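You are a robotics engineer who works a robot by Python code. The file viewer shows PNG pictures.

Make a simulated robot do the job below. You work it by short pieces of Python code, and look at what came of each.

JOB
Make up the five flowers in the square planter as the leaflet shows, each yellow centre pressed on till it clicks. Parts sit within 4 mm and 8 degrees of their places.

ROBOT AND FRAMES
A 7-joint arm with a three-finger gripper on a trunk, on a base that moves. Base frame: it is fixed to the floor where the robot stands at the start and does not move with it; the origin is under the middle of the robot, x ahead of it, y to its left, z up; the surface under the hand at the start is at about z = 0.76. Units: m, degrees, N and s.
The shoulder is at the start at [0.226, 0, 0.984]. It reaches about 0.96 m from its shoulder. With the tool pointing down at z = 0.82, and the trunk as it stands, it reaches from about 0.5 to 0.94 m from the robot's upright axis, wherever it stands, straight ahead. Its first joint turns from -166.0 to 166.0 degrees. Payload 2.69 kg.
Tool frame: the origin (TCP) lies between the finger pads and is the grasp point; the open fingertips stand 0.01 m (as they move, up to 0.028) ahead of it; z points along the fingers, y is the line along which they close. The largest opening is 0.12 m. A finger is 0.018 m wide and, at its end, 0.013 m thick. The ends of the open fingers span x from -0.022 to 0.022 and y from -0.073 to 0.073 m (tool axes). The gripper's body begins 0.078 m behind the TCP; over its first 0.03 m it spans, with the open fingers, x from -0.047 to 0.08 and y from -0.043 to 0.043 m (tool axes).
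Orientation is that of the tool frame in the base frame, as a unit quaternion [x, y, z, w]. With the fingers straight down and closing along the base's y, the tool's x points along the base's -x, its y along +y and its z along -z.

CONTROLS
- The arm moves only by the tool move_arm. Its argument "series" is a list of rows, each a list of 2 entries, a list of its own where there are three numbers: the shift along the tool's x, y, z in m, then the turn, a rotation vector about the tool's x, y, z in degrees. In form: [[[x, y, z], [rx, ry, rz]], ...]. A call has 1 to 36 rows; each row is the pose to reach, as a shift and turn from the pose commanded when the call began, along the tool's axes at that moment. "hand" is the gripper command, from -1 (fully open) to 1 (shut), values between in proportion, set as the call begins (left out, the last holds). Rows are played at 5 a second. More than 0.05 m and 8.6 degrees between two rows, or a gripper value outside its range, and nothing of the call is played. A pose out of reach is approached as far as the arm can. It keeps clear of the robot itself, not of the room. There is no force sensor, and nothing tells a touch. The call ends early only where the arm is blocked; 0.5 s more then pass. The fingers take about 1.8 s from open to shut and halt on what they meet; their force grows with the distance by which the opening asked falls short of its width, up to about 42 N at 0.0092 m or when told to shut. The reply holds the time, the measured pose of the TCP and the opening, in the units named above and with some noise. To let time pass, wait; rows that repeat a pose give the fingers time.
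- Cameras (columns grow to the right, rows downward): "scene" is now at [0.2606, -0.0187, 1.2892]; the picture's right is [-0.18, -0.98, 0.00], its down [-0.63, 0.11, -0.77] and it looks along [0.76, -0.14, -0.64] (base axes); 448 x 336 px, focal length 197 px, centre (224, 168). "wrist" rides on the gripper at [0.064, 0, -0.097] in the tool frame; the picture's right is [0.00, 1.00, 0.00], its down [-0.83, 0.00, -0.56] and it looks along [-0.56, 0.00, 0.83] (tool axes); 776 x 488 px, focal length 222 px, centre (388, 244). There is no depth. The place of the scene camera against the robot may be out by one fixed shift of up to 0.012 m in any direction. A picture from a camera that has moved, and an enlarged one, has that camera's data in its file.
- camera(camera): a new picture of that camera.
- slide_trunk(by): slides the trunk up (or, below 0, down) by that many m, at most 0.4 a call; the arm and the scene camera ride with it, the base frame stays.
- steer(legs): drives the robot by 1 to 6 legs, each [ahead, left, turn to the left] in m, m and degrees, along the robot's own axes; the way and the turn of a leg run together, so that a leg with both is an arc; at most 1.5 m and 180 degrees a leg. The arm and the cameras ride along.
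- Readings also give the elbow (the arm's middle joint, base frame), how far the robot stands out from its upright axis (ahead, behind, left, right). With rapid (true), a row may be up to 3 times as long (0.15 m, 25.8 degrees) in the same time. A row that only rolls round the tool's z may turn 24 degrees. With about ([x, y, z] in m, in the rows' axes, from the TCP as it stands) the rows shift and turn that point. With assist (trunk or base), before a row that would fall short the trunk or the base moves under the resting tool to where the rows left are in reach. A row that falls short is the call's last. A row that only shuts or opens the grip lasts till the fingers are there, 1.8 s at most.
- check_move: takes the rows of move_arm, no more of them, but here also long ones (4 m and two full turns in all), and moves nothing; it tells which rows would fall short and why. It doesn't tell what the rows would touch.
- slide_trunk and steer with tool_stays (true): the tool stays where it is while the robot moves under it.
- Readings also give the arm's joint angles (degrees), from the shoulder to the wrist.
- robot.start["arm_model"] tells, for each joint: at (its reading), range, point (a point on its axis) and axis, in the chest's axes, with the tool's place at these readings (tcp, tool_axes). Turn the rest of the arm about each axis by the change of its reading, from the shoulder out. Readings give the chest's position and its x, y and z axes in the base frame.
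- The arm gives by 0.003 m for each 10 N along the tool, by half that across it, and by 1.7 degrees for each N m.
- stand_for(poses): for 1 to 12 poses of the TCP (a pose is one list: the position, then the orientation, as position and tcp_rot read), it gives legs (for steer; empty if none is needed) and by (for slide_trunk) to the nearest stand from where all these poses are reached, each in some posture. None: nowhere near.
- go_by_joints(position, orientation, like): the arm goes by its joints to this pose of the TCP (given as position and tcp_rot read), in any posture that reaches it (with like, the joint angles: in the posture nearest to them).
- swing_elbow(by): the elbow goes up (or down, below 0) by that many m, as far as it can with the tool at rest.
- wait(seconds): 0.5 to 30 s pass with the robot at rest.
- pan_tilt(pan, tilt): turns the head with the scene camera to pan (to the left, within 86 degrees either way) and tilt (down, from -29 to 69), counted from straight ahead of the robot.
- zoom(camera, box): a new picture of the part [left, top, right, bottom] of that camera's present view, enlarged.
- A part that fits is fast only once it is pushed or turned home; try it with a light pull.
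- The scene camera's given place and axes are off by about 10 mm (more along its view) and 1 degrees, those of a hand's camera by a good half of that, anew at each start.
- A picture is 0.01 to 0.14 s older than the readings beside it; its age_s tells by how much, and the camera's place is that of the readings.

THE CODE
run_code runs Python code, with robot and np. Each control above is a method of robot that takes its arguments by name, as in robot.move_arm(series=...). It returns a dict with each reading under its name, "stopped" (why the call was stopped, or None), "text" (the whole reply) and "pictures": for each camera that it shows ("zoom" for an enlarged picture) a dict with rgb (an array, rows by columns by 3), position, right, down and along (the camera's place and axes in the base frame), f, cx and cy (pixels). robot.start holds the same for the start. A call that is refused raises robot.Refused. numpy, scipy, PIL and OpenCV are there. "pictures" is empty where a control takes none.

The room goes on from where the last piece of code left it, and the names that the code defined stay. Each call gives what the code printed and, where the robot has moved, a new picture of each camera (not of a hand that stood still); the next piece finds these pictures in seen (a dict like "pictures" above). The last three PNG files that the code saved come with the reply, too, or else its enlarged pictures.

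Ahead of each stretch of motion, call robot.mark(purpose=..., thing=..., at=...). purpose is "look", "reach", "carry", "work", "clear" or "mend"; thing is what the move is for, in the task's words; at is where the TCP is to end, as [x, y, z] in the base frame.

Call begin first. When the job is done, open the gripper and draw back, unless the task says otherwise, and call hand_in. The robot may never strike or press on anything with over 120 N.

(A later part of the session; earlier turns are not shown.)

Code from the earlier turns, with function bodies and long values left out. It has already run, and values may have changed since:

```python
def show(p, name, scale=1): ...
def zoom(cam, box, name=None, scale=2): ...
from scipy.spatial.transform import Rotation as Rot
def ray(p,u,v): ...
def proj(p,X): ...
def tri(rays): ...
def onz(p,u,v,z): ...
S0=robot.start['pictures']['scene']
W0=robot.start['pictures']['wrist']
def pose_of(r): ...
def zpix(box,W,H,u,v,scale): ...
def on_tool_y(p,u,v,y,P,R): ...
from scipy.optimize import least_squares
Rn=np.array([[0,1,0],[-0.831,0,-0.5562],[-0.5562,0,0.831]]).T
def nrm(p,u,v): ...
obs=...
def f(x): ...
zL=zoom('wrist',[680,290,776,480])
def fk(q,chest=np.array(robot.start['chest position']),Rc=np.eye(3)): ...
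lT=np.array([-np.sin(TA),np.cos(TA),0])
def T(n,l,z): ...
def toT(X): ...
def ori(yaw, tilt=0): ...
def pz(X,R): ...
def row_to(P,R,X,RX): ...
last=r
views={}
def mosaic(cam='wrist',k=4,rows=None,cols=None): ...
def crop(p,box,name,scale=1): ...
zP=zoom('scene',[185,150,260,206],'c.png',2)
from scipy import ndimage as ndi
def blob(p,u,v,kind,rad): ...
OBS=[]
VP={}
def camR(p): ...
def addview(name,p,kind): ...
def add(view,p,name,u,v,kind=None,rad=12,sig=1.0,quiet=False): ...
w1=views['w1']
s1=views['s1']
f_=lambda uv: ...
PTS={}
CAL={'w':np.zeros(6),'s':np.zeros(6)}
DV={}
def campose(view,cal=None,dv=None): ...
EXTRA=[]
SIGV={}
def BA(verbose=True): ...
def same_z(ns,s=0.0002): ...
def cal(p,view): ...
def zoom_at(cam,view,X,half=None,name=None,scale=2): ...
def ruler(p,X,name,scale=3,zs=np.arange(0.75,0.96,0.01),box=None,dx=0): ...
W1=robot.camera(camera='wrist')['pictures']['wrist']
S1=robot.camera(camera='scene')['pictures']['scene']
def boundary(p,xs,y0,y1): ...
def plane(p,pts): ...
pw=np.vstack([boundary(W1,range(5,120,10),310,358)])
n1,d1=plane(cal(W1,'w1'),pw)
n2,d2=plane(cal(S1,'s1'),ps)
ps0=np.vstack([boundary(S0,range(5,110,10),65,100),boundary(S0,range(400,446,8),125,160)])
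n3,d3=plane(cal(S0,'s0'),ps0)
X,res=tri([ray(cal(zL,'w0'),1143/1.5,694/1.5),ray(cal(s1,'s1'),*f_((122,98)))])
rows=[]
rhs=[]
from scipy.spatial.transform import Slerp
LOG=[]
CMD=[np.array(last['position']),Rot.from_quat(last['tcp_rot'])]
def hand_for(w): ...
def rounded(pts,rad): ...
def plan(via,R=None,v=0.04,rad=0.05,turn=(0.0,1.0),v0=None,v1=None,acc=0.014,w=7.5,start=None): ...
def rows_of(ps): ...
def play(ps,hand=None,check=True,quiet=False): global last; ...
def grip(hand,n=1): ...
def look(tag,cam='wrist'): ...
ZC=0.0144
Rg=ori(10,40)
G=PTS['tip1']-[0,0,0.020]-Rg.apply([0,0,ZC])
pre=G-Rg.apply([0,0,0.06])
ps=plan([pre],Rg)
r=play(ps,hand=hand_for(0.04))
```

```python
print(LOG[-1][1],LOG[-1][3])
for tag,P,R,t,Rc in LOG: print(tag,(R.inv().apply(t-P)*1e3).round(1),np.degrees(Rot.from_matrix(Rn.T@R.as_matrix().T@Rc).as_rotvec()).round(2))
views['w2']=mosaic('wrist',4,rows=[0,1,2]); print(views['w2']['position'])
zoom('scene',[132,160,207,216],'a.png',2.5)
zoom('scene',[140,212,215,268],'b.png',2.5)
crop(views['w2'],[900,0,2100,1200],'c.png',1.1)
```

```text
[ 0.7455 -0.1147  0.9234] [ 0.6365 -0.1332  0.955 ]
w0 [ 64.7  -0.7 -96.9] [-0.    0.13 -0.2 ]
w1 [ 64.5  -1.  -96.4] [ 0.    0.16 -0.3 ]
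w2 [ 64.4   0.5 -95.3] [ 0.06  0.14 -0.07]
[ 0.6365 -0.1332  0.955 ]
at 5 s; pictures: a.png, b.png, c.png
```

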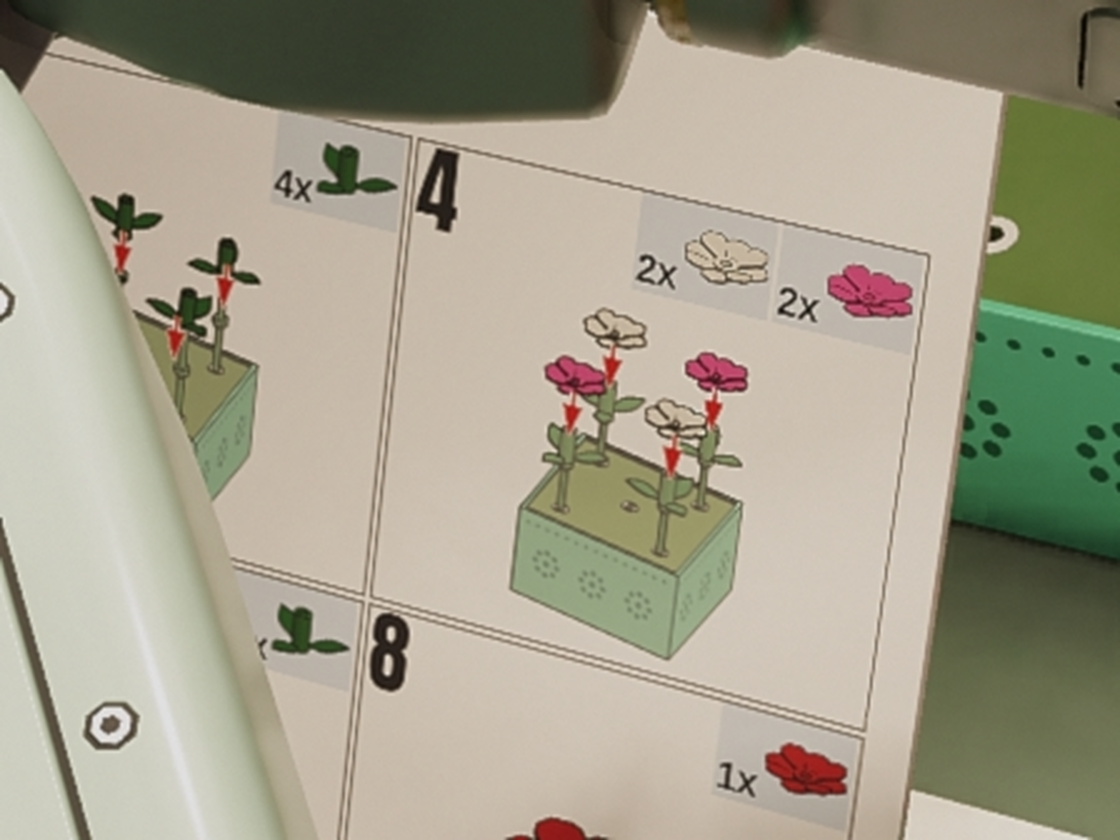

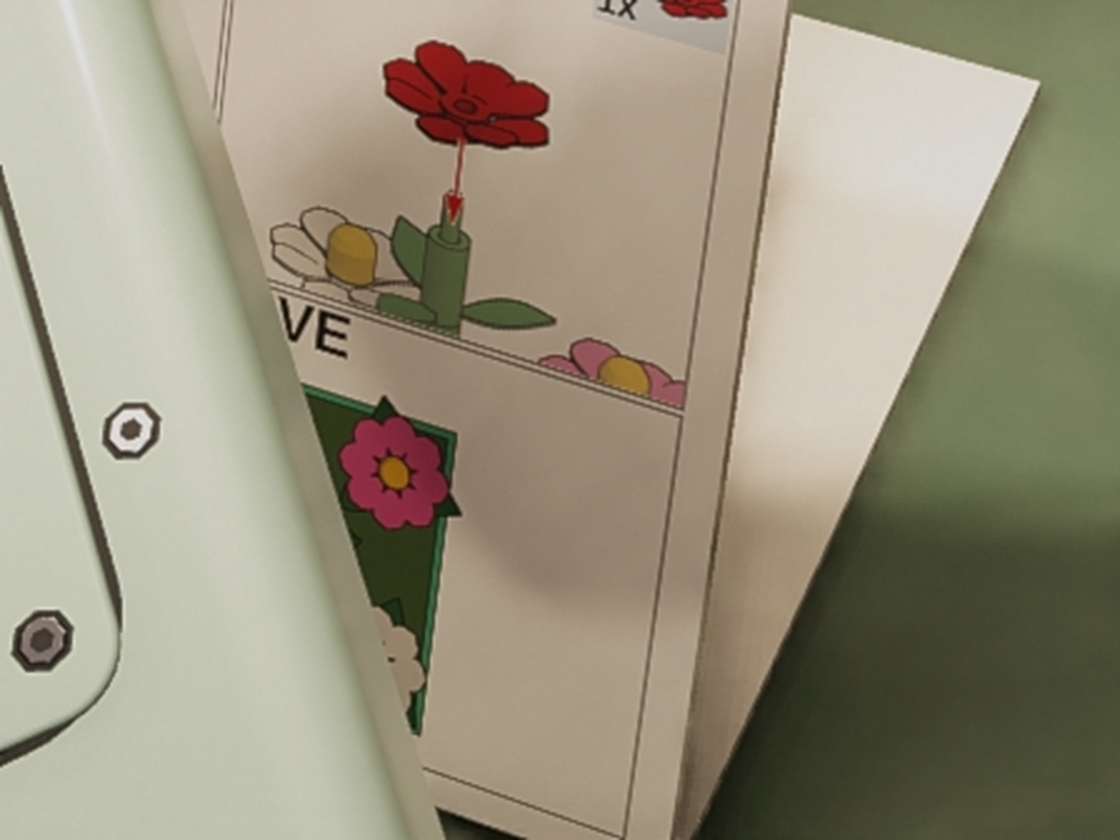

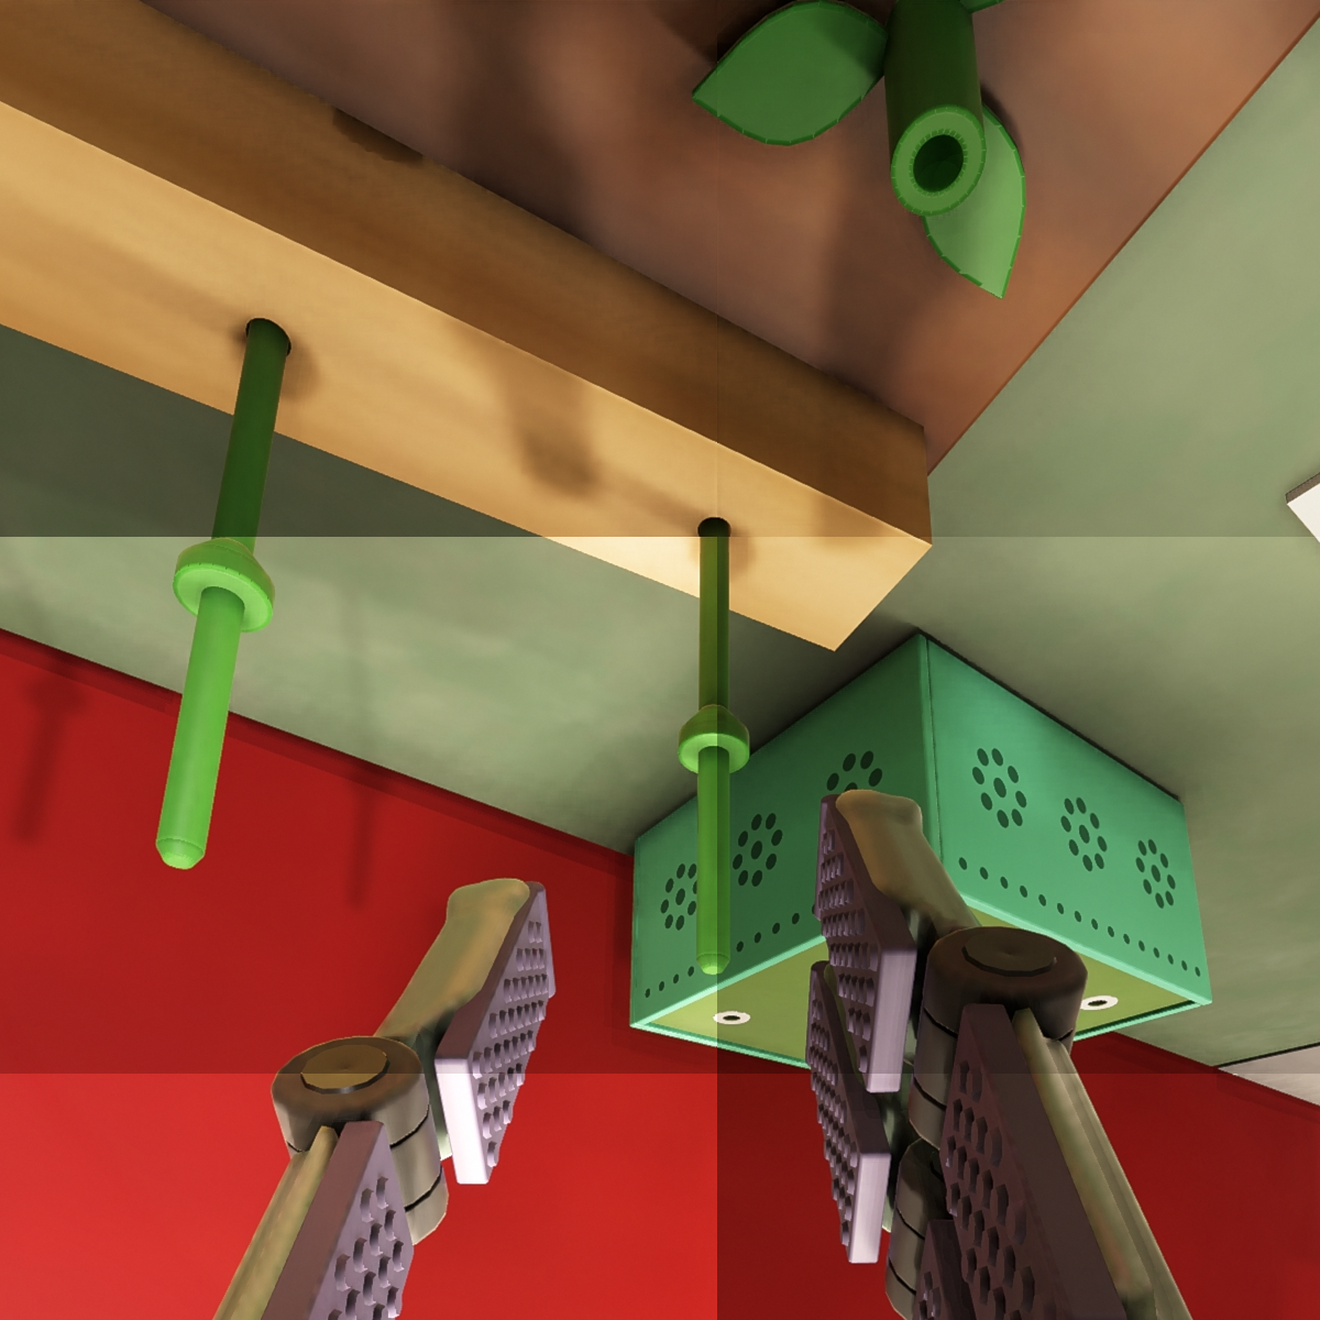

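```python
w2=views['w2'];g_=lambda uv:(uv[0]/1.1+900,uv[1]/1.1)
for n,uv in dict(leaf1=(938,161),tip1=(713,967),tip2=(180,859),barNL=(931,545),barFL=(835,651)).items(): add('w2',w2,n,*g_(uv),sig=1.5)
for n,uv in dict(hBR=(731,1017),hFL=(1098,1002)).items(): add('w2',w2,n,*g_(uv),'white',22,sig=0.5)
for n,uv in dict(dR2=(756,850),dR3=(680,896),dF1=(999,787),dF2=(1084,833),dF3=(1155,873)).items(): add('w2',w2,n,*g_(uv),'dark',11,sig=0.5)
for n,uv in dict(dR1=(882,540),dR2=(798,625),dR3=(722,703)).items(): add('w1',w1,n,uv[0]/1.5+1300,uv[1]/1.5+750,'dark',8,sig=0.5)
for n,uv in dict(dF1=(397,516),dF2=(265,485)).items(): add('s1',zP,n,uv[0]/2,uv[1]/2,'dark',7,sig=0.5)
add('w2',w2,'tip3',53.5*4,151*4,sig=4)
add('w0',zL,'leafletC',1143/1.5,694/1.5,sig=4);add('s1',s1,'leafletC',*f_((122,98)),sig=2)
BA()
crop(w2,[100,480,340,680],'a.png',3)
crop(w2,[1250,690,1800,1180],'b.png',2.5)
```

```text
w2 hBR [0.2 0.7] 10.2
w2 hFL [0.5 0.7] 10.5
w2 dR2 [0.6 0. ] 6.3
w2 dR3 [0.3 0.7] 5.5
w2 dF1 [0.8 0.6] 6.8
w2 dF2 [0.2 0.8] 5.8
w2 dF3 [0.9 0.5] 5.2
w1 dR1 [-0.6  0.4] 5.1
w1 dR2 [-0.   0.3] 4.8
w1 dR3 [ 0.3 -0.1] 4.4
s1 dF1 [ 0.4 -0.1] 3.9
s1 dF2 [ 0.5 -0.1] 3.7
rms 0.35 outliers []
wrist [ 3.6  5.2 -9.2] [-0.23  0.03  0.3 ] sd [5.8 2.  1.5] [0.22 0.15 0.15]
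scene [ 12.7  10.9 -11.6] [ 0.48 -0.08 -0.42]
  w1 [ 0.1  0.  -0.1] [ 0.03  0.01 -0.05]
  s1 [-0. -0. -0.] [-0. -0.  0.]
  w0 [-0.  -0.   0.2] [-0.03 -0.02  0.01]
  w2 [-0.  0. -0.] [-0.02 -0.    0.02]
barFL [ 0.8197 -0.0679  0.7986] [2.2 5.9 2.6]
barFR [ 0.6909 -0.4709  0.7986] [2.1 6.2 2.6]
barNL [ 0.7849 -0.0577  0.7986] [2.  5.9 2.6]
barNR [ 0.6565 -0.4595  0.7985] [2.  6.2 2.6]
cap1 [ 0.5757 -0.0349  0.7721] [1.8 5.9 3.2]
cap2 [ 0.5498 -0.1154  0.7714] [1.8 5.9 3.2]
cap3 [ 0.5242 -0.1958  0.7721] [1.9 5.9 3.2]
cap4 [ 0.4984 -0.2762  0.7722] [2.1 5.9 3.5]
cap5 [ 0.4728 -0.3572  0.7713] [2.2 6.  3.9]
dF1 [ 0.8663 -0.0031  0.7999] [2.2 5.9 2.6]
dF2 [0.8865 0.0358 0.7999] [2.3 6.  2.6]
dR2 [ 0.9167 -0.0663  0.7994] [2.6 5.9 2.8]
dR3 [ 0.9557 -0.0866  0.7995] [2.8 6.  2.8]
hBL [1.0162 0.0196 0.8398] [3.2 6.  2.5]
hBR [ 0.9726 -0.0642  0.8398] [2.6 6.  2.5]
hC [ 9.525e-01 -5.000e-04  8.398e-01] [2.5 6.  2.5]
hFL [0.9322 0.0634 0.8398] [2.6 6.  2.5]
hFR [ 0.8888 -0.0206  0.8398] [2.  5.9 2.5]
leaf1 [ 0.722  -0.0817  0.7945] [1.8 5.9 2.7]
leaf2 [ 0.6965 -0.1624  0.7945] [1.8 5.9 2.7]
leaf3 [ 0.6709 -0.2426  0.7944] [1.8 5.9 2.7]
leaf4 [ 0.6451 -0.323   0.7945] [1.8 6.  2.7]
leaf5 [ 0.6191 -0.4033  0.7945] [2.  6.1 2.7]
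leafletC [0.7574 0.0596 1.0235] [2.1 6.  2.2]
peg1 [ 0.6409 -0.0556  0.7742] [1.8 5.9 2.9]
peg2 [ 0.615  -0.1363  0.7742] [1.8 5.9 2.9]
peg3 [ 0.5894 -0.2168  0.7742] [1.8 5.9 2.9]
peg4 [ 0.5636 -0.2969  0.7742] [1.9 5.9 2.9]
peg5 [ 0.5379 -0.3775  0.7742] [2.1 6.  2.9]
tip1 [ 0.789  -0.1031  0.8958] [1.7 5.9 2.3]
tip2 [ 0.7632 -0.1835  0.8959] [1.5 5.9 2.3]
tip3 [ 0.7379 -0.2639  0.8954] [1.4 5.9 2.4]
tip5 [ 0.6857 -0.4238  0.8959] [1.9 6.1 2.4]
at 5 s; pictures: a.png, b.png
```

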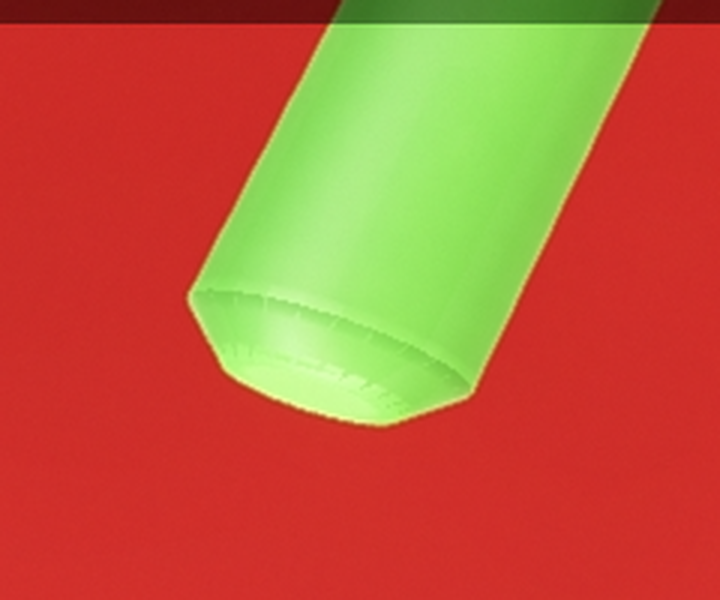

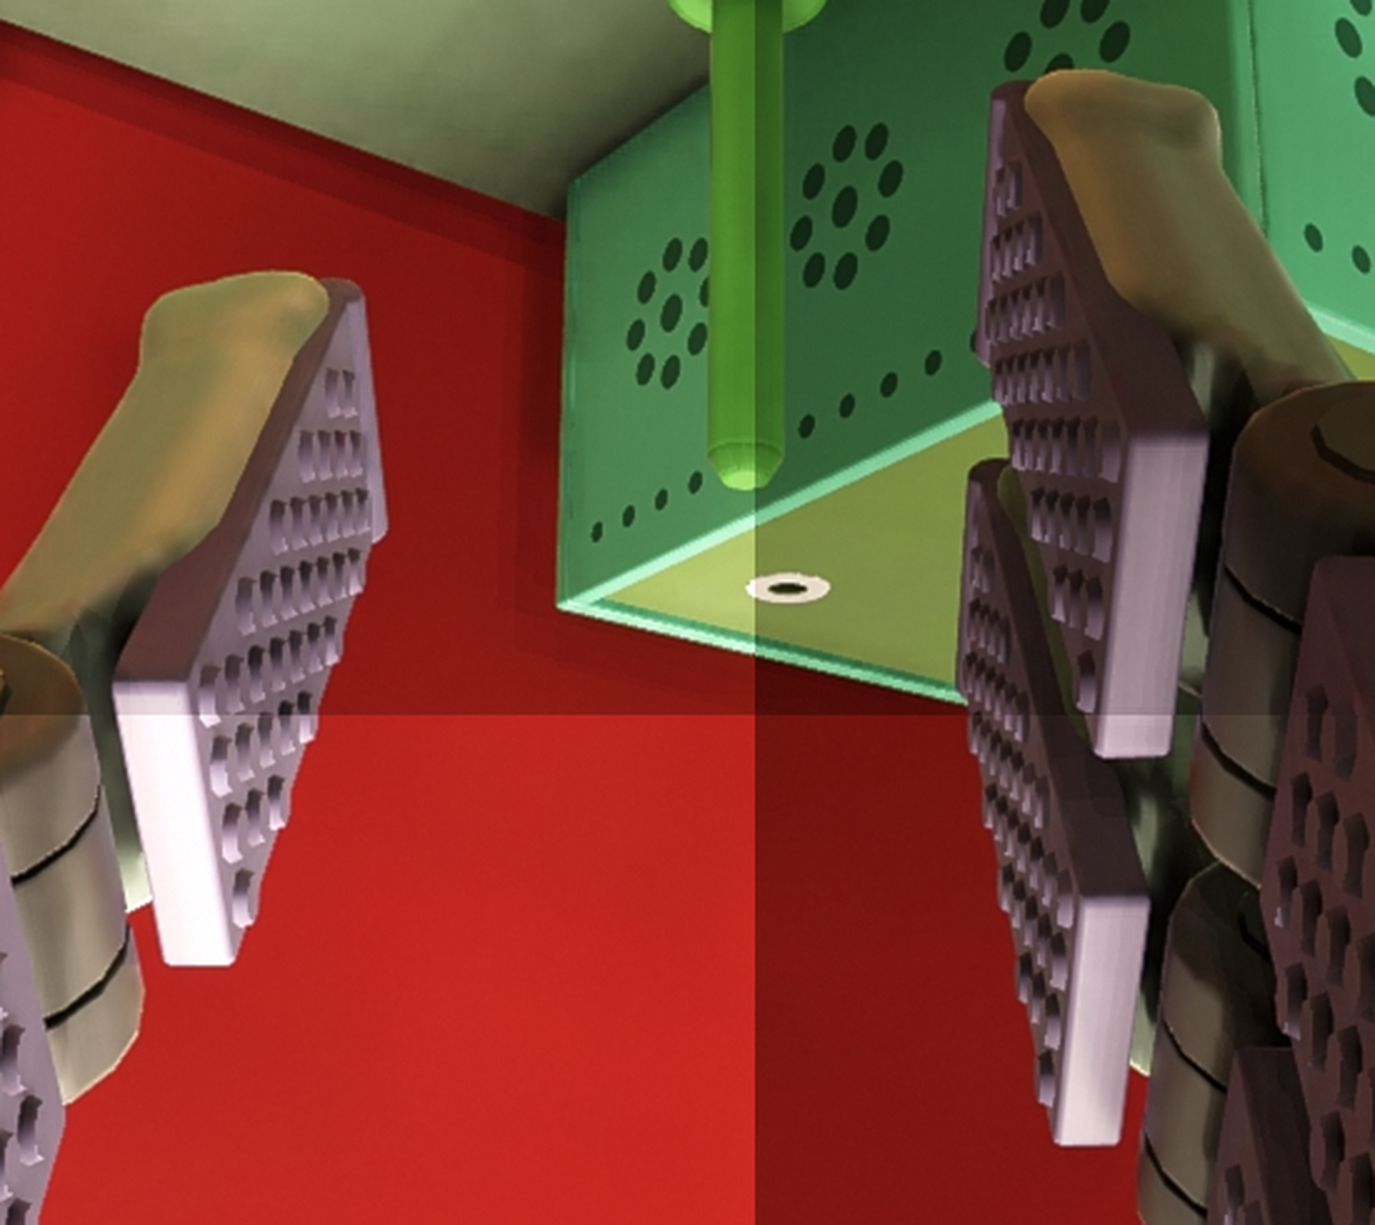

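```python
add('w2',w2,'tip3',100+312/3,480+397/3,sig=2); add('w2',w2,'tip1',1250+746/2.5,690+482/2.5,sig=1)
h_=lambda uv:nrm(w2,1250+uv[0]/2.5,690+uv[1]/2.5)
PADS=[] # xy, finger centre x, side, y sign, opening, tip/rear
for uv,xc,sd,ys,tr in [((362,290),0,1,-1,0),((388,535),0,-1,-1,0),((187,688),0,1,-1,1),((236,965),0,-1,-1,1),
 ((992,92),.013,1,1,0),((976,362),.013,-1,1,0),((1128,440),.013,1,1,1),((1095,757),.013,-1,1,1),
 ((968,470),-.013,1,1,0),((956,695),-.013,-1,1,0),((1073,903),-.013,1,1,1),((1056,1145),-.013,-1,1,1)]: PADS.append((h_(uv),xc,sd,ys,0.04,tr))
for (p,uv,X) in obs:
    xc=0 if X[1]<0 else np.sign(X[0])*0.013
    PADS.append((nrm(p,uv[0]/1.5,uv[1]/1.5),xc,np.sign(X[0]-xc),np.sign(X[1]),0.12,int(X[2]=='r')))
def given_mount():
    t=np.mean([R.inv().apply(t-P) for tag,P,R,t,Rc in LOG],0)
    Rm=Rot.from_matrix([R.as_matrix().T@Rc for tag,P,R,t,Rc in LOG]).mean().as_matrix()
    return t,Rm
BA(False)
tg,Rgm=given_mount()
t_ba=tg+Rgm@CAL['w'][:3];R_ba=Rgm@Rot.from_rotvec(CAL['w'][3:]).as_matrix();print('BA cam in tool',t_ba.round(4))
def f(x):
    R=R_ba@Rot.from_rotvec(x[3:6]).as_matrix();t=x[:3];out=[]
    for xy,xc,sd,ys,op,tr in PADS:
        X=np.array([xc+sd*x[6],ys*(op/2+x[7]),(x[8] if op>0.1 else x[9])-tr*x[10]])
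        c=R.T@(X-t);out+=list((c[:2]/c[2]-xy)*222/0.7)
    return np.r_[out,x[3:6]/0.003,(x[2]-t_ba[2])/0.002,(x[7]-0.0005)/0.001]
s=least_squares(f,np.r_[t_ba,0,0,0,0.009,0,0.01,0.028,0.046],x_scale=1e-3,loss='soft_l1')
print(s.x[:3].round(4),np.degrees(s.x[3:6]).round(2),s.x[6:].round(4));print(s.fun.round(1))
```

```text
rms 0.36 outliers []
wrist [ 3.4  4.1 -9.5] [-0.31 -0.03  0.33] sd [5.8 2.  1.5] [0.22 0.15 0.15]
scene [ 12.9  11.9 -12.3] [ 0.54 -0.05 -0.39]
BA cam in tool [ 0.0664  0.003  -0.1064]
[ 0.0633  0.0045 -0.1064] [1.29 0.21 0.12] [0.0084 0.0009 0.0114 0.0292 0.0479]
[-2.2  0.6 -2.4 -1.3  1.1  0.1  0.6  0.9  2.   0.2  2.1 -2.1 -1.3 -1.3
 -1.  -0.5  2.1  0.4  2.  -1.6  0.   0.5 -1.   1.4  0.3 -0.5  0.  -2.7
  1.  -1.   0.7  4.4 -1.2  1.  -2.7  0.   0.9  0.1 -0.4  1.1 -0.5 -0.2
 -1.1 -1.4  0.7 -0.4  0.4  1.4  7.5  1.3  0.7 -0.   0.4]
at 5 s; pictures: none, as the robot has not moved
```

```python
def f(x,use):
    R=R_ba;t=x[:3];out=[]
    for xy,xc,sd,ys,op,tr in PADS:
        if op not in use: continue
        hw=x[3] if tr==0 else x[8]
        X=np.array([xc/0.013*x[10]+sd*hw,ys*(op/2+x[4]+tr*x[9]),(x[5] if op>0.1 else x[6])-tr*x[7]])
        c=R.T@(X-t);out+=list((c[:2]/c[2]-xy)*222/0.7)
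    return np.r_[out,(x[2]-t_ba[2])/0.0005,(x[4]-0.0005)/0.001,(x[5]-0.01)/0.003,(x[6]-0.028)/0.003,x[9]/0.002,(x[10]-0.013)/0.0005]
for use in ([0.04],[0.12],[0.04,0.12]):
    s=least_squares(f,np.r_[t_ba,0.009,0,0.01,0.028,0.046,0.009,0,0.013],x_scale=1e-3,loss='soft_l1',args=(use,))
    print(s.x[:3].round(4),s.x[3:].round(4));print(s.fun.round(1))
```

```text
[ 0.0669  0.0051 -0.1064] [0.0091 0.     0.01   0.0281 0.046  0.0086 0.0018 0.0131]
[-0.   0.2  0.   0.2  0.1  0.2 -0.1  0.   0.1 -0.2  0.  -0.  -0.2  0.
 -0.2  0.   0.2  0.1  0.  -0.3  0.8 -0.2 -0.4 -0.1 -0.  -0.5  0.   0.
  0.9  0.2]
[ 0.066   0.0051 -0.1064] [0.0086 0.0005 0.0093 0.028  0.0459 0.0084 0.0018 0.0132]
[ 0.6 -0.1 -0.4 -1.4  0.4 -0.  -0.4  5.7  0.3  2.5 -1.8  0.2  1.2  0.2
 -0.4 -0.2 -0.   0.1  0.  -0.6 -0.1 -0.6  0.1 -0.4  0.  -0.  -0.2  0.
  0.9  0.4]
[ 0.065   0.005  -0.1063] [ 0.0087 -0.0006  0.0073  0.0246  0.045   0.0083  0.0018  0.0129]
[ 0.   0.2 -0.  -0.3 -0.3  0.3 -0.5  0.  -0.1 -0.5 -0.1 -0.9 -0.1 -0.2
 -0.  -0.4  0.1  0.3 -0.1 -0.6  0.9  0.3 -0.3  0.2  0.8 -0.  -0.4 -0.6
  0.7 -0.3 -0.3  6.2  0.1  3.  -2.   0.6  1.2  0.  -0.4 -0.3 -0.2 -0.
  0.1  0.1  0.2 -0.6  0.4 -0.3  0.2 -1.1 -0.9 -1.1  0.9 -0.2]
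at 5 s; pictures: none, as the robot has not moved
```

```python
def BA(verbose=True):
    global TCAM,RCAM
    tg,Rgm=given_mount()
    names=sorted({o[1] for o in OBS}); cnt={n:sum(o[1]==n for o in OBS) for n in names}
    names=[n for n in names if cnt[n]>=2]
    vs=[v for v in VP if any(o[0]==v and o[1] in names for o in OBS)]
    for n in names:
        if n not in PTS:
            rays=[]
            for o in OBS:
                if o[1]==n:
                    t,R=campose(o[0]);d=R@np.r_[o[2],1];rays.append((t,d/np.linalg.norm(d)))
            PTS[n]=tri(rays)[0]
    ob=[o for o in OBS if o[1] in names]
    vi=np.array([vs.index(o[0]) for o in ob]);pi=np.array([names.index(o[1]) for o in ob])
    xy=np.array([o[2] for o in ob]);sg=np.array([o[3] for o in ob])
    T0=np.array([VP[v][1] for v in vs]);R0_=np.array([VP[v][2] for v in vs]);kw=np.array([VP[v][0]=='w' for v in vs])
    sv=np.array([SIGV.get(v,[0.0003]*3+[0.001]*3) for v in vs])
    x0=np.concatenate([CAL['w'],CAL['s']]+[DV.get(v,np.zeros(6)) for v in vs]+[PTS[n] for n in names])
    nv=len(vs)
    def f(x):
        c=np.where(kw[:,None],x[:6],x[6:12]);d=x[12:12+6*nv].reshape(-1,6);X=x[12+6*nv:].reshape(-1,3)
        t=T0+np.einsum('vij,vj->vi',R0_,c[:,:3])+d[:,:3]
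        R=Rot.from_rotvec(d[:,3:]).as_matrix()@R0_@Rot.from_rotvec(c[:,3:]).as_matrix()
        q=np.einsum('oji,oj->oi',R[vi],X[pi]-t[vi])
        e=(q[:,:2]/q[:,2:]-xy)/sg[:,None]
        P=dict(zip(names,X))
        ex=[np.atleast_1d(g(P)) for g in EXTRA]
        tc=tg+Rgm@x[:3]
        return np.concatenate([e.ravel(),(tc-[0.0667,0.0051,-0.1064])/[0.001,0.0007,0.002],x[3:6]/0.012,x[6:9]/0.014,x[9:12]/0.02,(d/sv).ravel()]+ex)
    s=least_squares(f,x0,loss='soft_l1',f_scale=2,x_scale=1e-3)
    x=s.x;CAL['w']=x[:6];CAL['s']=x[6:12]
    for i,v in enumerate(vs): DV[v]=x[12+6*i:18+6*i]
    cov=np.linalg.inv(s.jac.T@s.jac);sd=np.sqrt(np.diag(cov))
    for i,n in enumerate(names): PTS[n]=x[12+6*nv+3*i:][:3]
    e=s.fun[:2*len(ob)].reshape(-1,2)
    TCAM=tg+Rgm@x[:3];RCAM=Rgm@Rot.from_rotvec(x[3:6]).as_matrix()
    print('rms',np.sqrt((e**2).mean()).round(2),'outliers',[(o[0],o[1],ee.round(1)) for o,ee in zip(ob,e) if np.abs(ee).max()>3])
    print('wrist',(x[:3]*1e3).round(1),np.degrees(x[3:6]).round(2),'sd',(sd[:3]*1e3).round(1),np.degrees(sd[3:6]).round(2),'in tool',TCAM.round(4))
    if verbose:
        for v in vs: print(' ',v,(DV[v][:3]*1e3).round(1),np.degrees(DV[v][3:]).round(2))
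        for i,n in enumerate(names): print(n,PTS[n].round(4),(sd[12+6*nv+3*i:][:3]*1e3).round(1))
def tcp_from(view):
    t,R=campose(view);Rt=R@RCAM.T;return t-Rt@TCAM,Rot.from_matrix(Rt)
def err(view):
    P,R=tcp_from(view);print(view,'tcp',P.round(4),'minus cmd mm',((P-CMD[0])*1e3).round(1),'deg',np.degrees((R*CMD[1].inv()).as_rotvec()).round(2));return P,R
BA(False);P,R=err('w2')
for n in ['tip1','tip2','tip3','tip5','barNL','hBL','hBR','hFL','hFR','hC','peg1','leaf1']: print(n,PTS[n].round(4))
c=cal(w2,'w2')
def axis_z(p,u,v,X):
    o,d=ray(p,u,v);t=((X[:2]-o[:2])@d[:2])/(d[:2]@d[:2]);return o+d*t
print('collar top',axis_z(c,*g_((714,752)),PTS['tip1']),'hole',onz(c,*g_((714,529)),PTS['barNL'][2]))
```

```text
rms 0.37 outliers []
wrist [ 5.5  3.9 -9.4] [-0.28 -0.02  0.34] sd [0.7 1.  0.9] [0.18 0.11 0.12] in tool [ 0.0665  0.0051 -0.1062]
w2 tcp [ 0.746  -0.1136  0.9228] minus cmd mm [ 0.4 -1.  -0.3] deg [-0.24 -0.03 -0.01]
tip1 [ 0.7877 -0.1016  0.8958]
tip2 [ 0.7625 -0.1818  0.8949]
tip3 [ 0.7365 -0.2621  0.8954]
tip5 [ 0.6846 -0.4223  0.8953]
barNL [ 0.7841 -0.0561  0.7979]
hBL [1.0164 0.0191 0.8395]
hBR [ 0.9721 -0.0626  0.8391]
hFL [0.9318 0.065  0.8391]
hFR [ 0.8882 -0.0189  0.8391]
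hC [0.952  0.0011 0.8391]
peg1 [ 0.6401 -0.0539  0.7736]
leaf1 [ 0.7212 -0.0799  0.7939]
collar top [ 0.78767102 -0.10146791  0.85110318] hole [ 0.78828403 -0.10146565  0.79787535]
at 5 s; pictures: none, as the robot has not moved
```

```python
ZC=0.015
OFF=P-CMD[0]
SP=np.array([0.7878,-0.1015,0.8766])
G=SP-Rg.apply([0,0,ZC])
r=play(plan([G-OFF],Rg,v=0.02),hand=hand_for(0.025))
look('w3');P,R=err('w3');print('stem in tool',R.inv().apply(SP-P).round(4))
views['w3']=mosaic('wrist',4,rows=[0,1,2],cols=[1,2]);crop(views['w3'],[1000,200,2100,1300],'a.png',1.1)
```

```text
4 rows t 6.2 stopped None pos [ 0.7778 -0.1031  0.8889] lag mm [-0.1 -0.9  0.5] deg [ 0.27 -0.01 -0.01] open 0.0244 elbow [0.6614, 0.2209, 1.1434] q [-27.7, 109.4, 91.4, 130.7, 112.9, 92.8, 65.4] chest z 1.0263
w3 tcp [ 0.7793 -0.1036  0.8892] minus cmd mm [ 1.5 -1.3  0.8] deg [ 0.18 -0.05 -0.04]
stem in tool [0.0014 0.0005 0.0152]
at 6 s; pictures: scene, wrist, a.png
```

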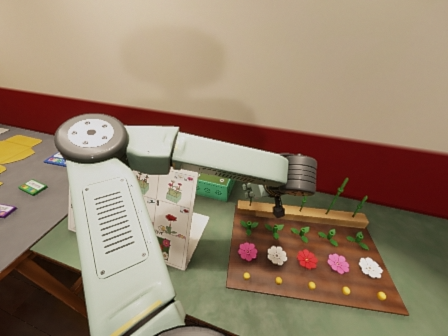

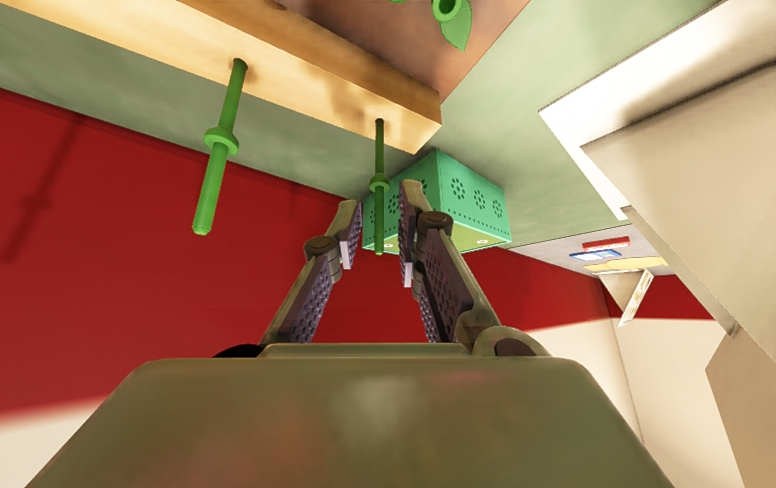

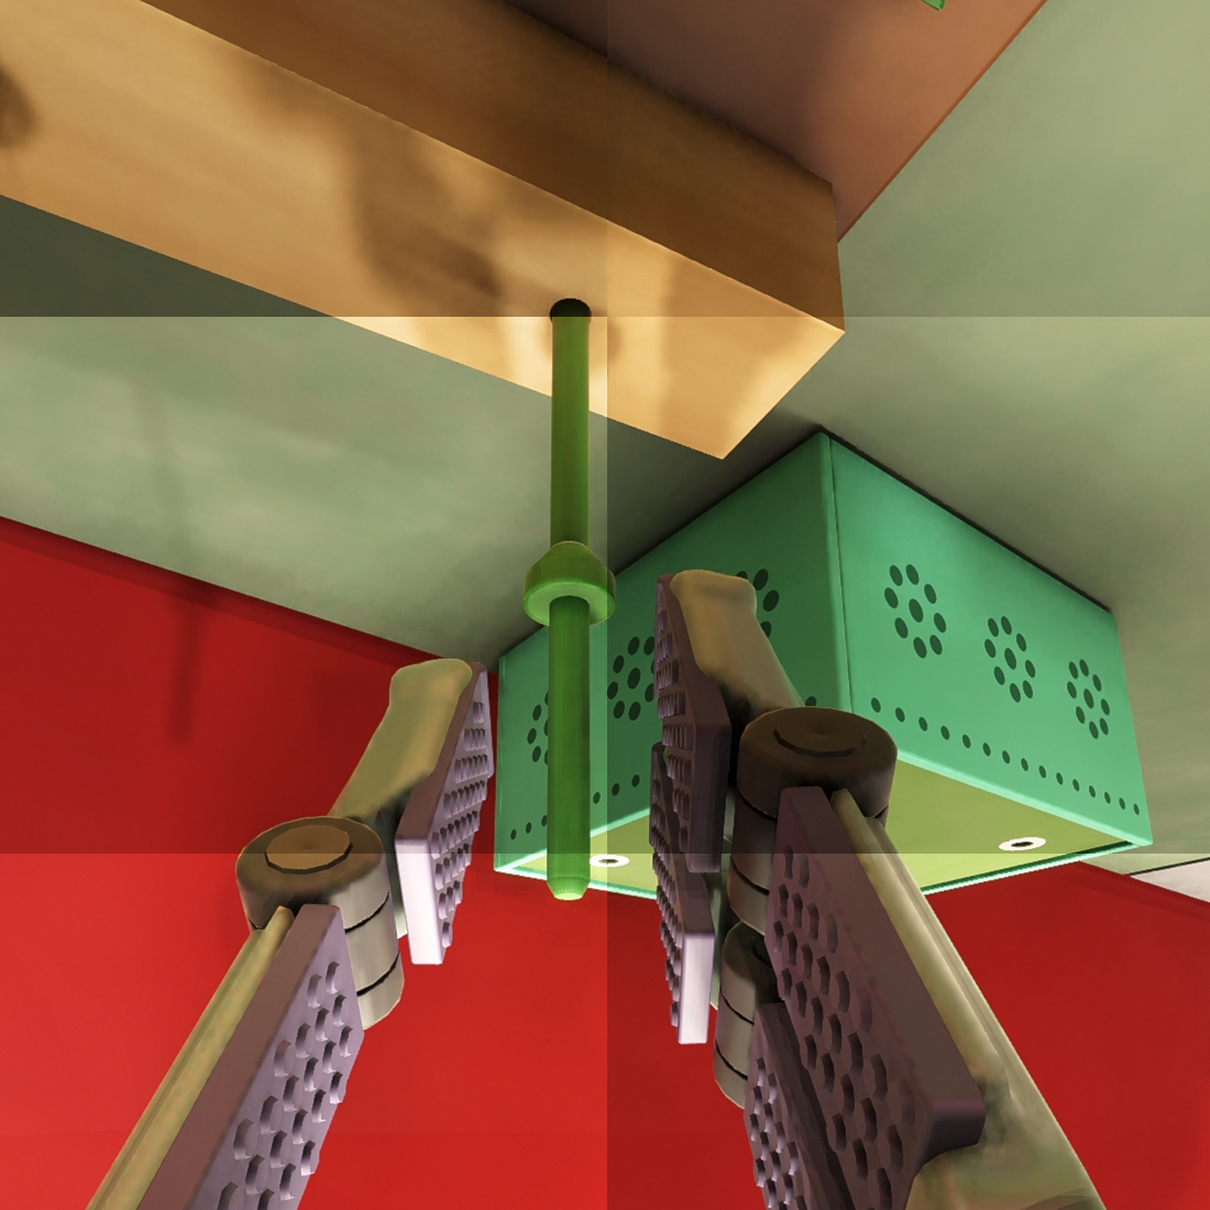

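```python
w3=views['w3'];k_=lambda uv:(uv[0]/1.1+1000,uv[1]/1.1+200)
for n,uv in dict(tip1=(569,896),barNL=(845,331),barFL=(723,459)).items(): add('w3',w3,n,*k_(uv),sig=1.5)
for n,uv in dict(hFL=(1022,844)).items(): add('w3',w3,n,*k_(uv),'white',28,sig=0.7)
for n,uv in dict(dR2=(633,678),dF1=(915,610),dF2=(1010,658),dF3=(1088,698)).items(): add('w3',w3,n,*k_(uv),'dark',14,sig=0.5)
add('w3',w3,'hBR',*k_((608,861)),sig=1)
add('w3',w3,'col1',*k_((569,604)),sig=2);add('w2',w2,'col1',*g_((714,752)),sig=2);add('w1',w1,'col1',795/1.5+1300,421/1.5+750,sig=1)
add('w3',w3,'bh1',*k_((570,314)),sig=1.5);add('w2',w2,'bh1',*g_((714,529)),sig=1.5);add('w1',w1,'bh1',747/1.5+1300,314/1.5+750,sig=1)
BA(False)
for v in DV: print(' ',v,(DV[v][:3]*1e3).round(1),np.degrees(DV[v][3:]).round(2))
P,R=err('w3')
for n in ['tip1','col1','bh1']: print(n,PTS[n].round(4),R.inv().apply(PTS[n]-P).round(4))
```

```text
w3 hFL [ 0.7 -0.1] 10.9
w3 dR2 [0.9 0.1] 7.3
w3 dF1 [0.9 0.5] 7.9
w3 dF2 [0.4 0.6] 6.7
w3 dF3 [0.6 0.4] 5.8
rms 0.38 outliers []
wrist [ 5.7  3.6 -9.7] [-0.39 -0.05  0.37] sd [0.7 1.  0.9] [0.17 0.1  0.11] in tool [ 0.0667  0.0051 -0.1061]
  w1 [ 0.  0. -0.] [ 0.01  0.01 -0.05]
  s1 [-0. -0. -0.] [-0. -0.  0.]
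  w0 [-0.  0.  0.] [-0.02  0.01  0.02]
  w2 [ 0.4 -0.1  0.4] [-0.03 -0.05 -0.  ]
  w3 [-0.4  0.  -0.4] [0.02 0.03 0.03]
w3 tcp [ 0.7785 -0.1033  0.8887] minus cmd mm [ 0.7 -1.1  0.3] deg [ 0.23 -0.02  0.  ]
tip1 [ 0.7877 -0.1017  0.8965] [-0.0122  0.     -0.    ]
col1 [ 0.787  -0.1019  0.8526] [ 0.0167 -0.0003  0.0331]
bh1 [ 0.7901 -0.1014  0.7973] [ 0.0498 -0.0005  0.0775]
at 6 s; pictures: none, as the robot has not moved
```

```python
r=grip(1.0)
look('w4');P,R=err('w4')
def zc(view,Xtool=None,X=None,k=4,name=None,scale=1.5):
    if X is None:
        P,R=tcp_from(view);X=P+R.apply(Xtool)
    return zoom_at('wrist',view,X,k,name,scale)
z4=zc('w4',[0.02,0,0.035],k=3,name='a.png',scale=2)
```

```text
1 rows t 7.2 stopped None pos [ 0.7779 -0.1031  0.8888] lag mm [ 0.  -0.9  0.4] deg [ 0.17 -0.02 -0.05] open 0.006 elbow [0.6614, 0.2209, 1.1434] q [-27.7, 109.4, 91.4, 130.8, 112.9, 92.8, 65.3] chest z 1.0263
w4 tcp [ 0.7791 -0.1034  0.8891] minus cmd mm [ 1.2 -1.2  0.7] deg [ 0.2  -0.06 -0.04]
at 7 s; pictures: scene, wrist, a.png
```

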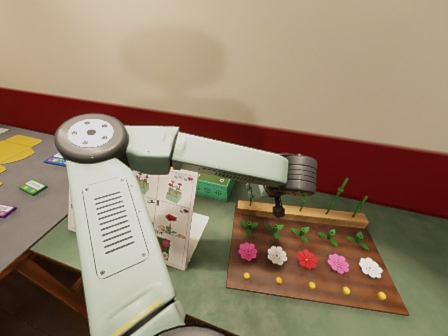

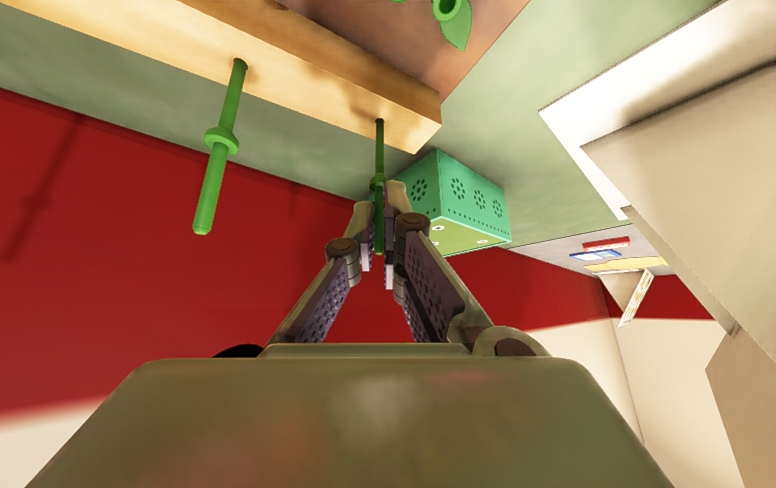

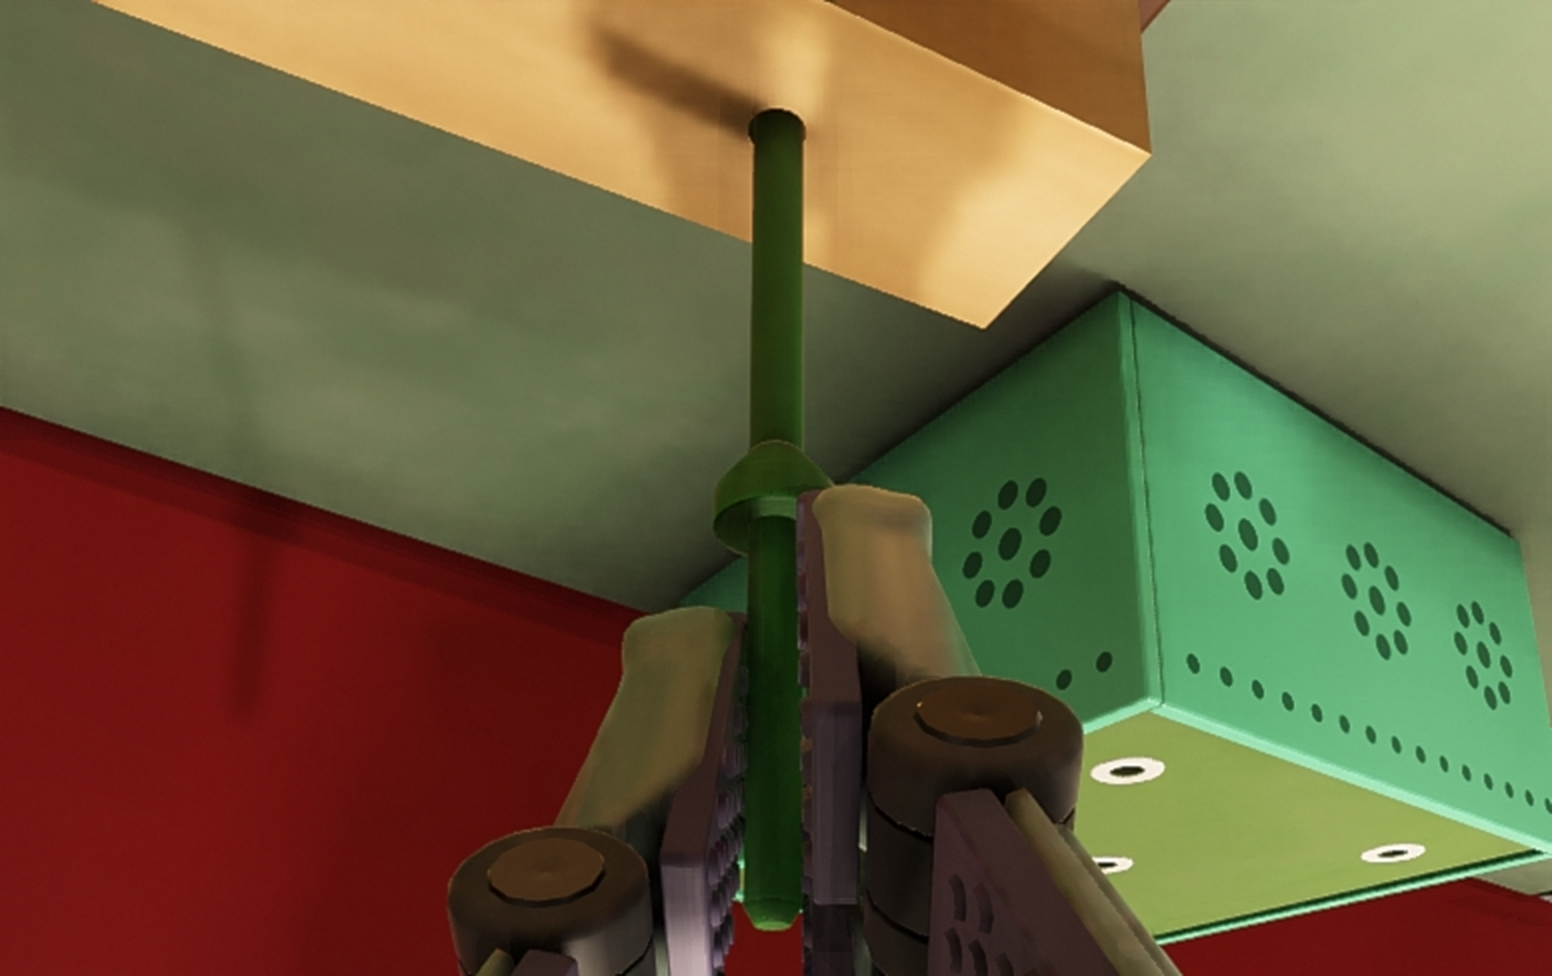

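```python
d=PTS['hBL']-PTS['tip1'];d[2]=0
P=CMD[0]
ps=plan([P+[0,0,0.108],P+d*0.85+[0,0,0.108],P+d+[0,0,0.094]],rad=0.045,v0=0.005,acc=0.008)
robot.mark(purpose='carry',thing='first short stem to the back-left hole',at=list(map(float,P+d+[0,0,0.045])))
r=play(ps)
look('w5');P,R=err('w5')
views['w5']=mosaic('wrist',4,rows=[0,1,2],cols=[1,2]);crop(views['w5'],[900,0,2300,1150],'a.png',1.1)
```

```text
14 rows t 10.4 stopped None pos [1.0073 0.0174 0.981 ] lag mm [ 0.7 -1.1 -1.4] deg [ 0.28 -0.12 -0.01] open 0.006 elbow [0.6418, 0.2795, 1.1198] q [-37.7, 104.4, 83.4, 94.8, 112.5, 80.6, 110.1] chest z 1.0269
w5 tcp [1.0068 0.0178 0.9811] minus cmd mm [ 0.2 -0.7 -1.3] deg [ 0.21 -0.09  0.01]
at 10 s; pictures: scene, wrist, a.png
```

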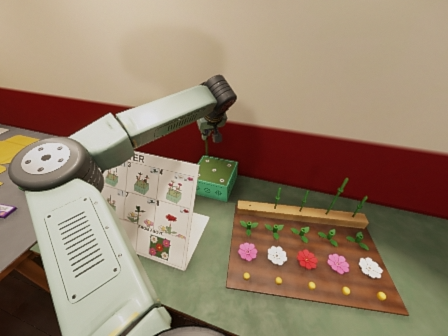

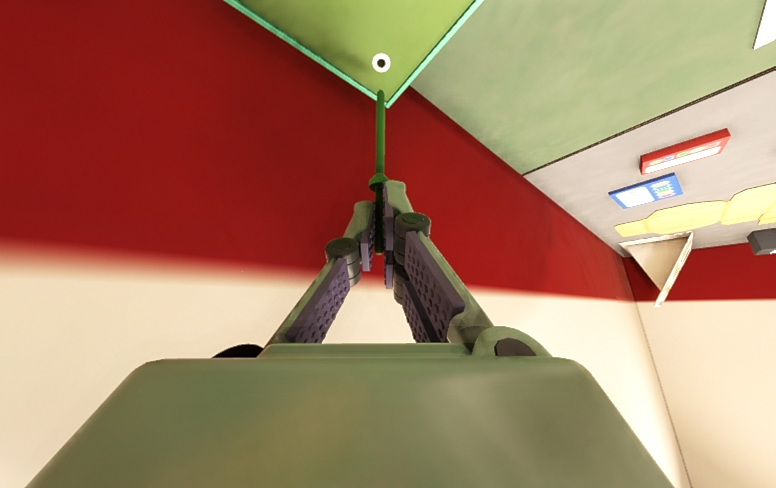

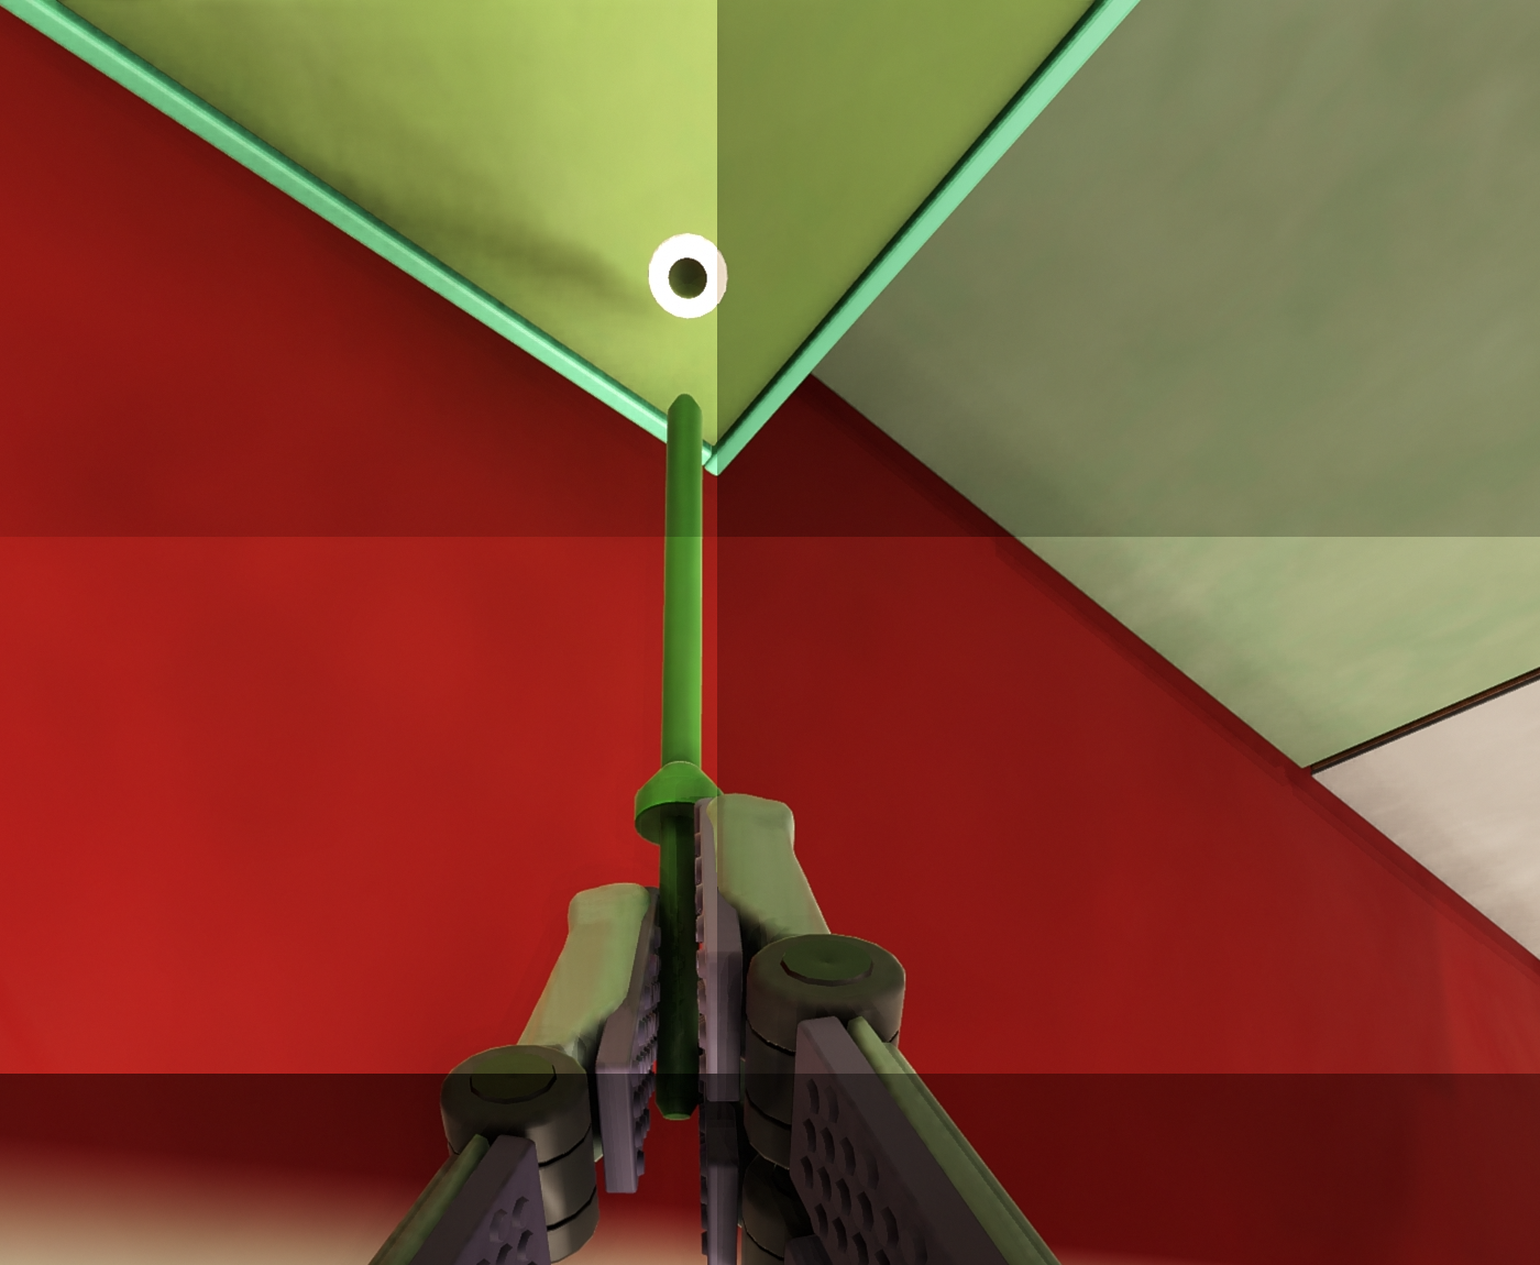

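```python
look('s5','scene')
zs=zoom_at('scene','s5',PTS['hBL']+[0,0,0.03],6,'a.png',3)
zw=zc('w5',X=PTS['hBL']+[0,0,0.012],k=6,name='b.png',scale=2)
zTop=zoom('scene',[125,218,200,274],'c.png',3)
```

```text
at 10 s; pictures: a.png, b.png, c.png
```

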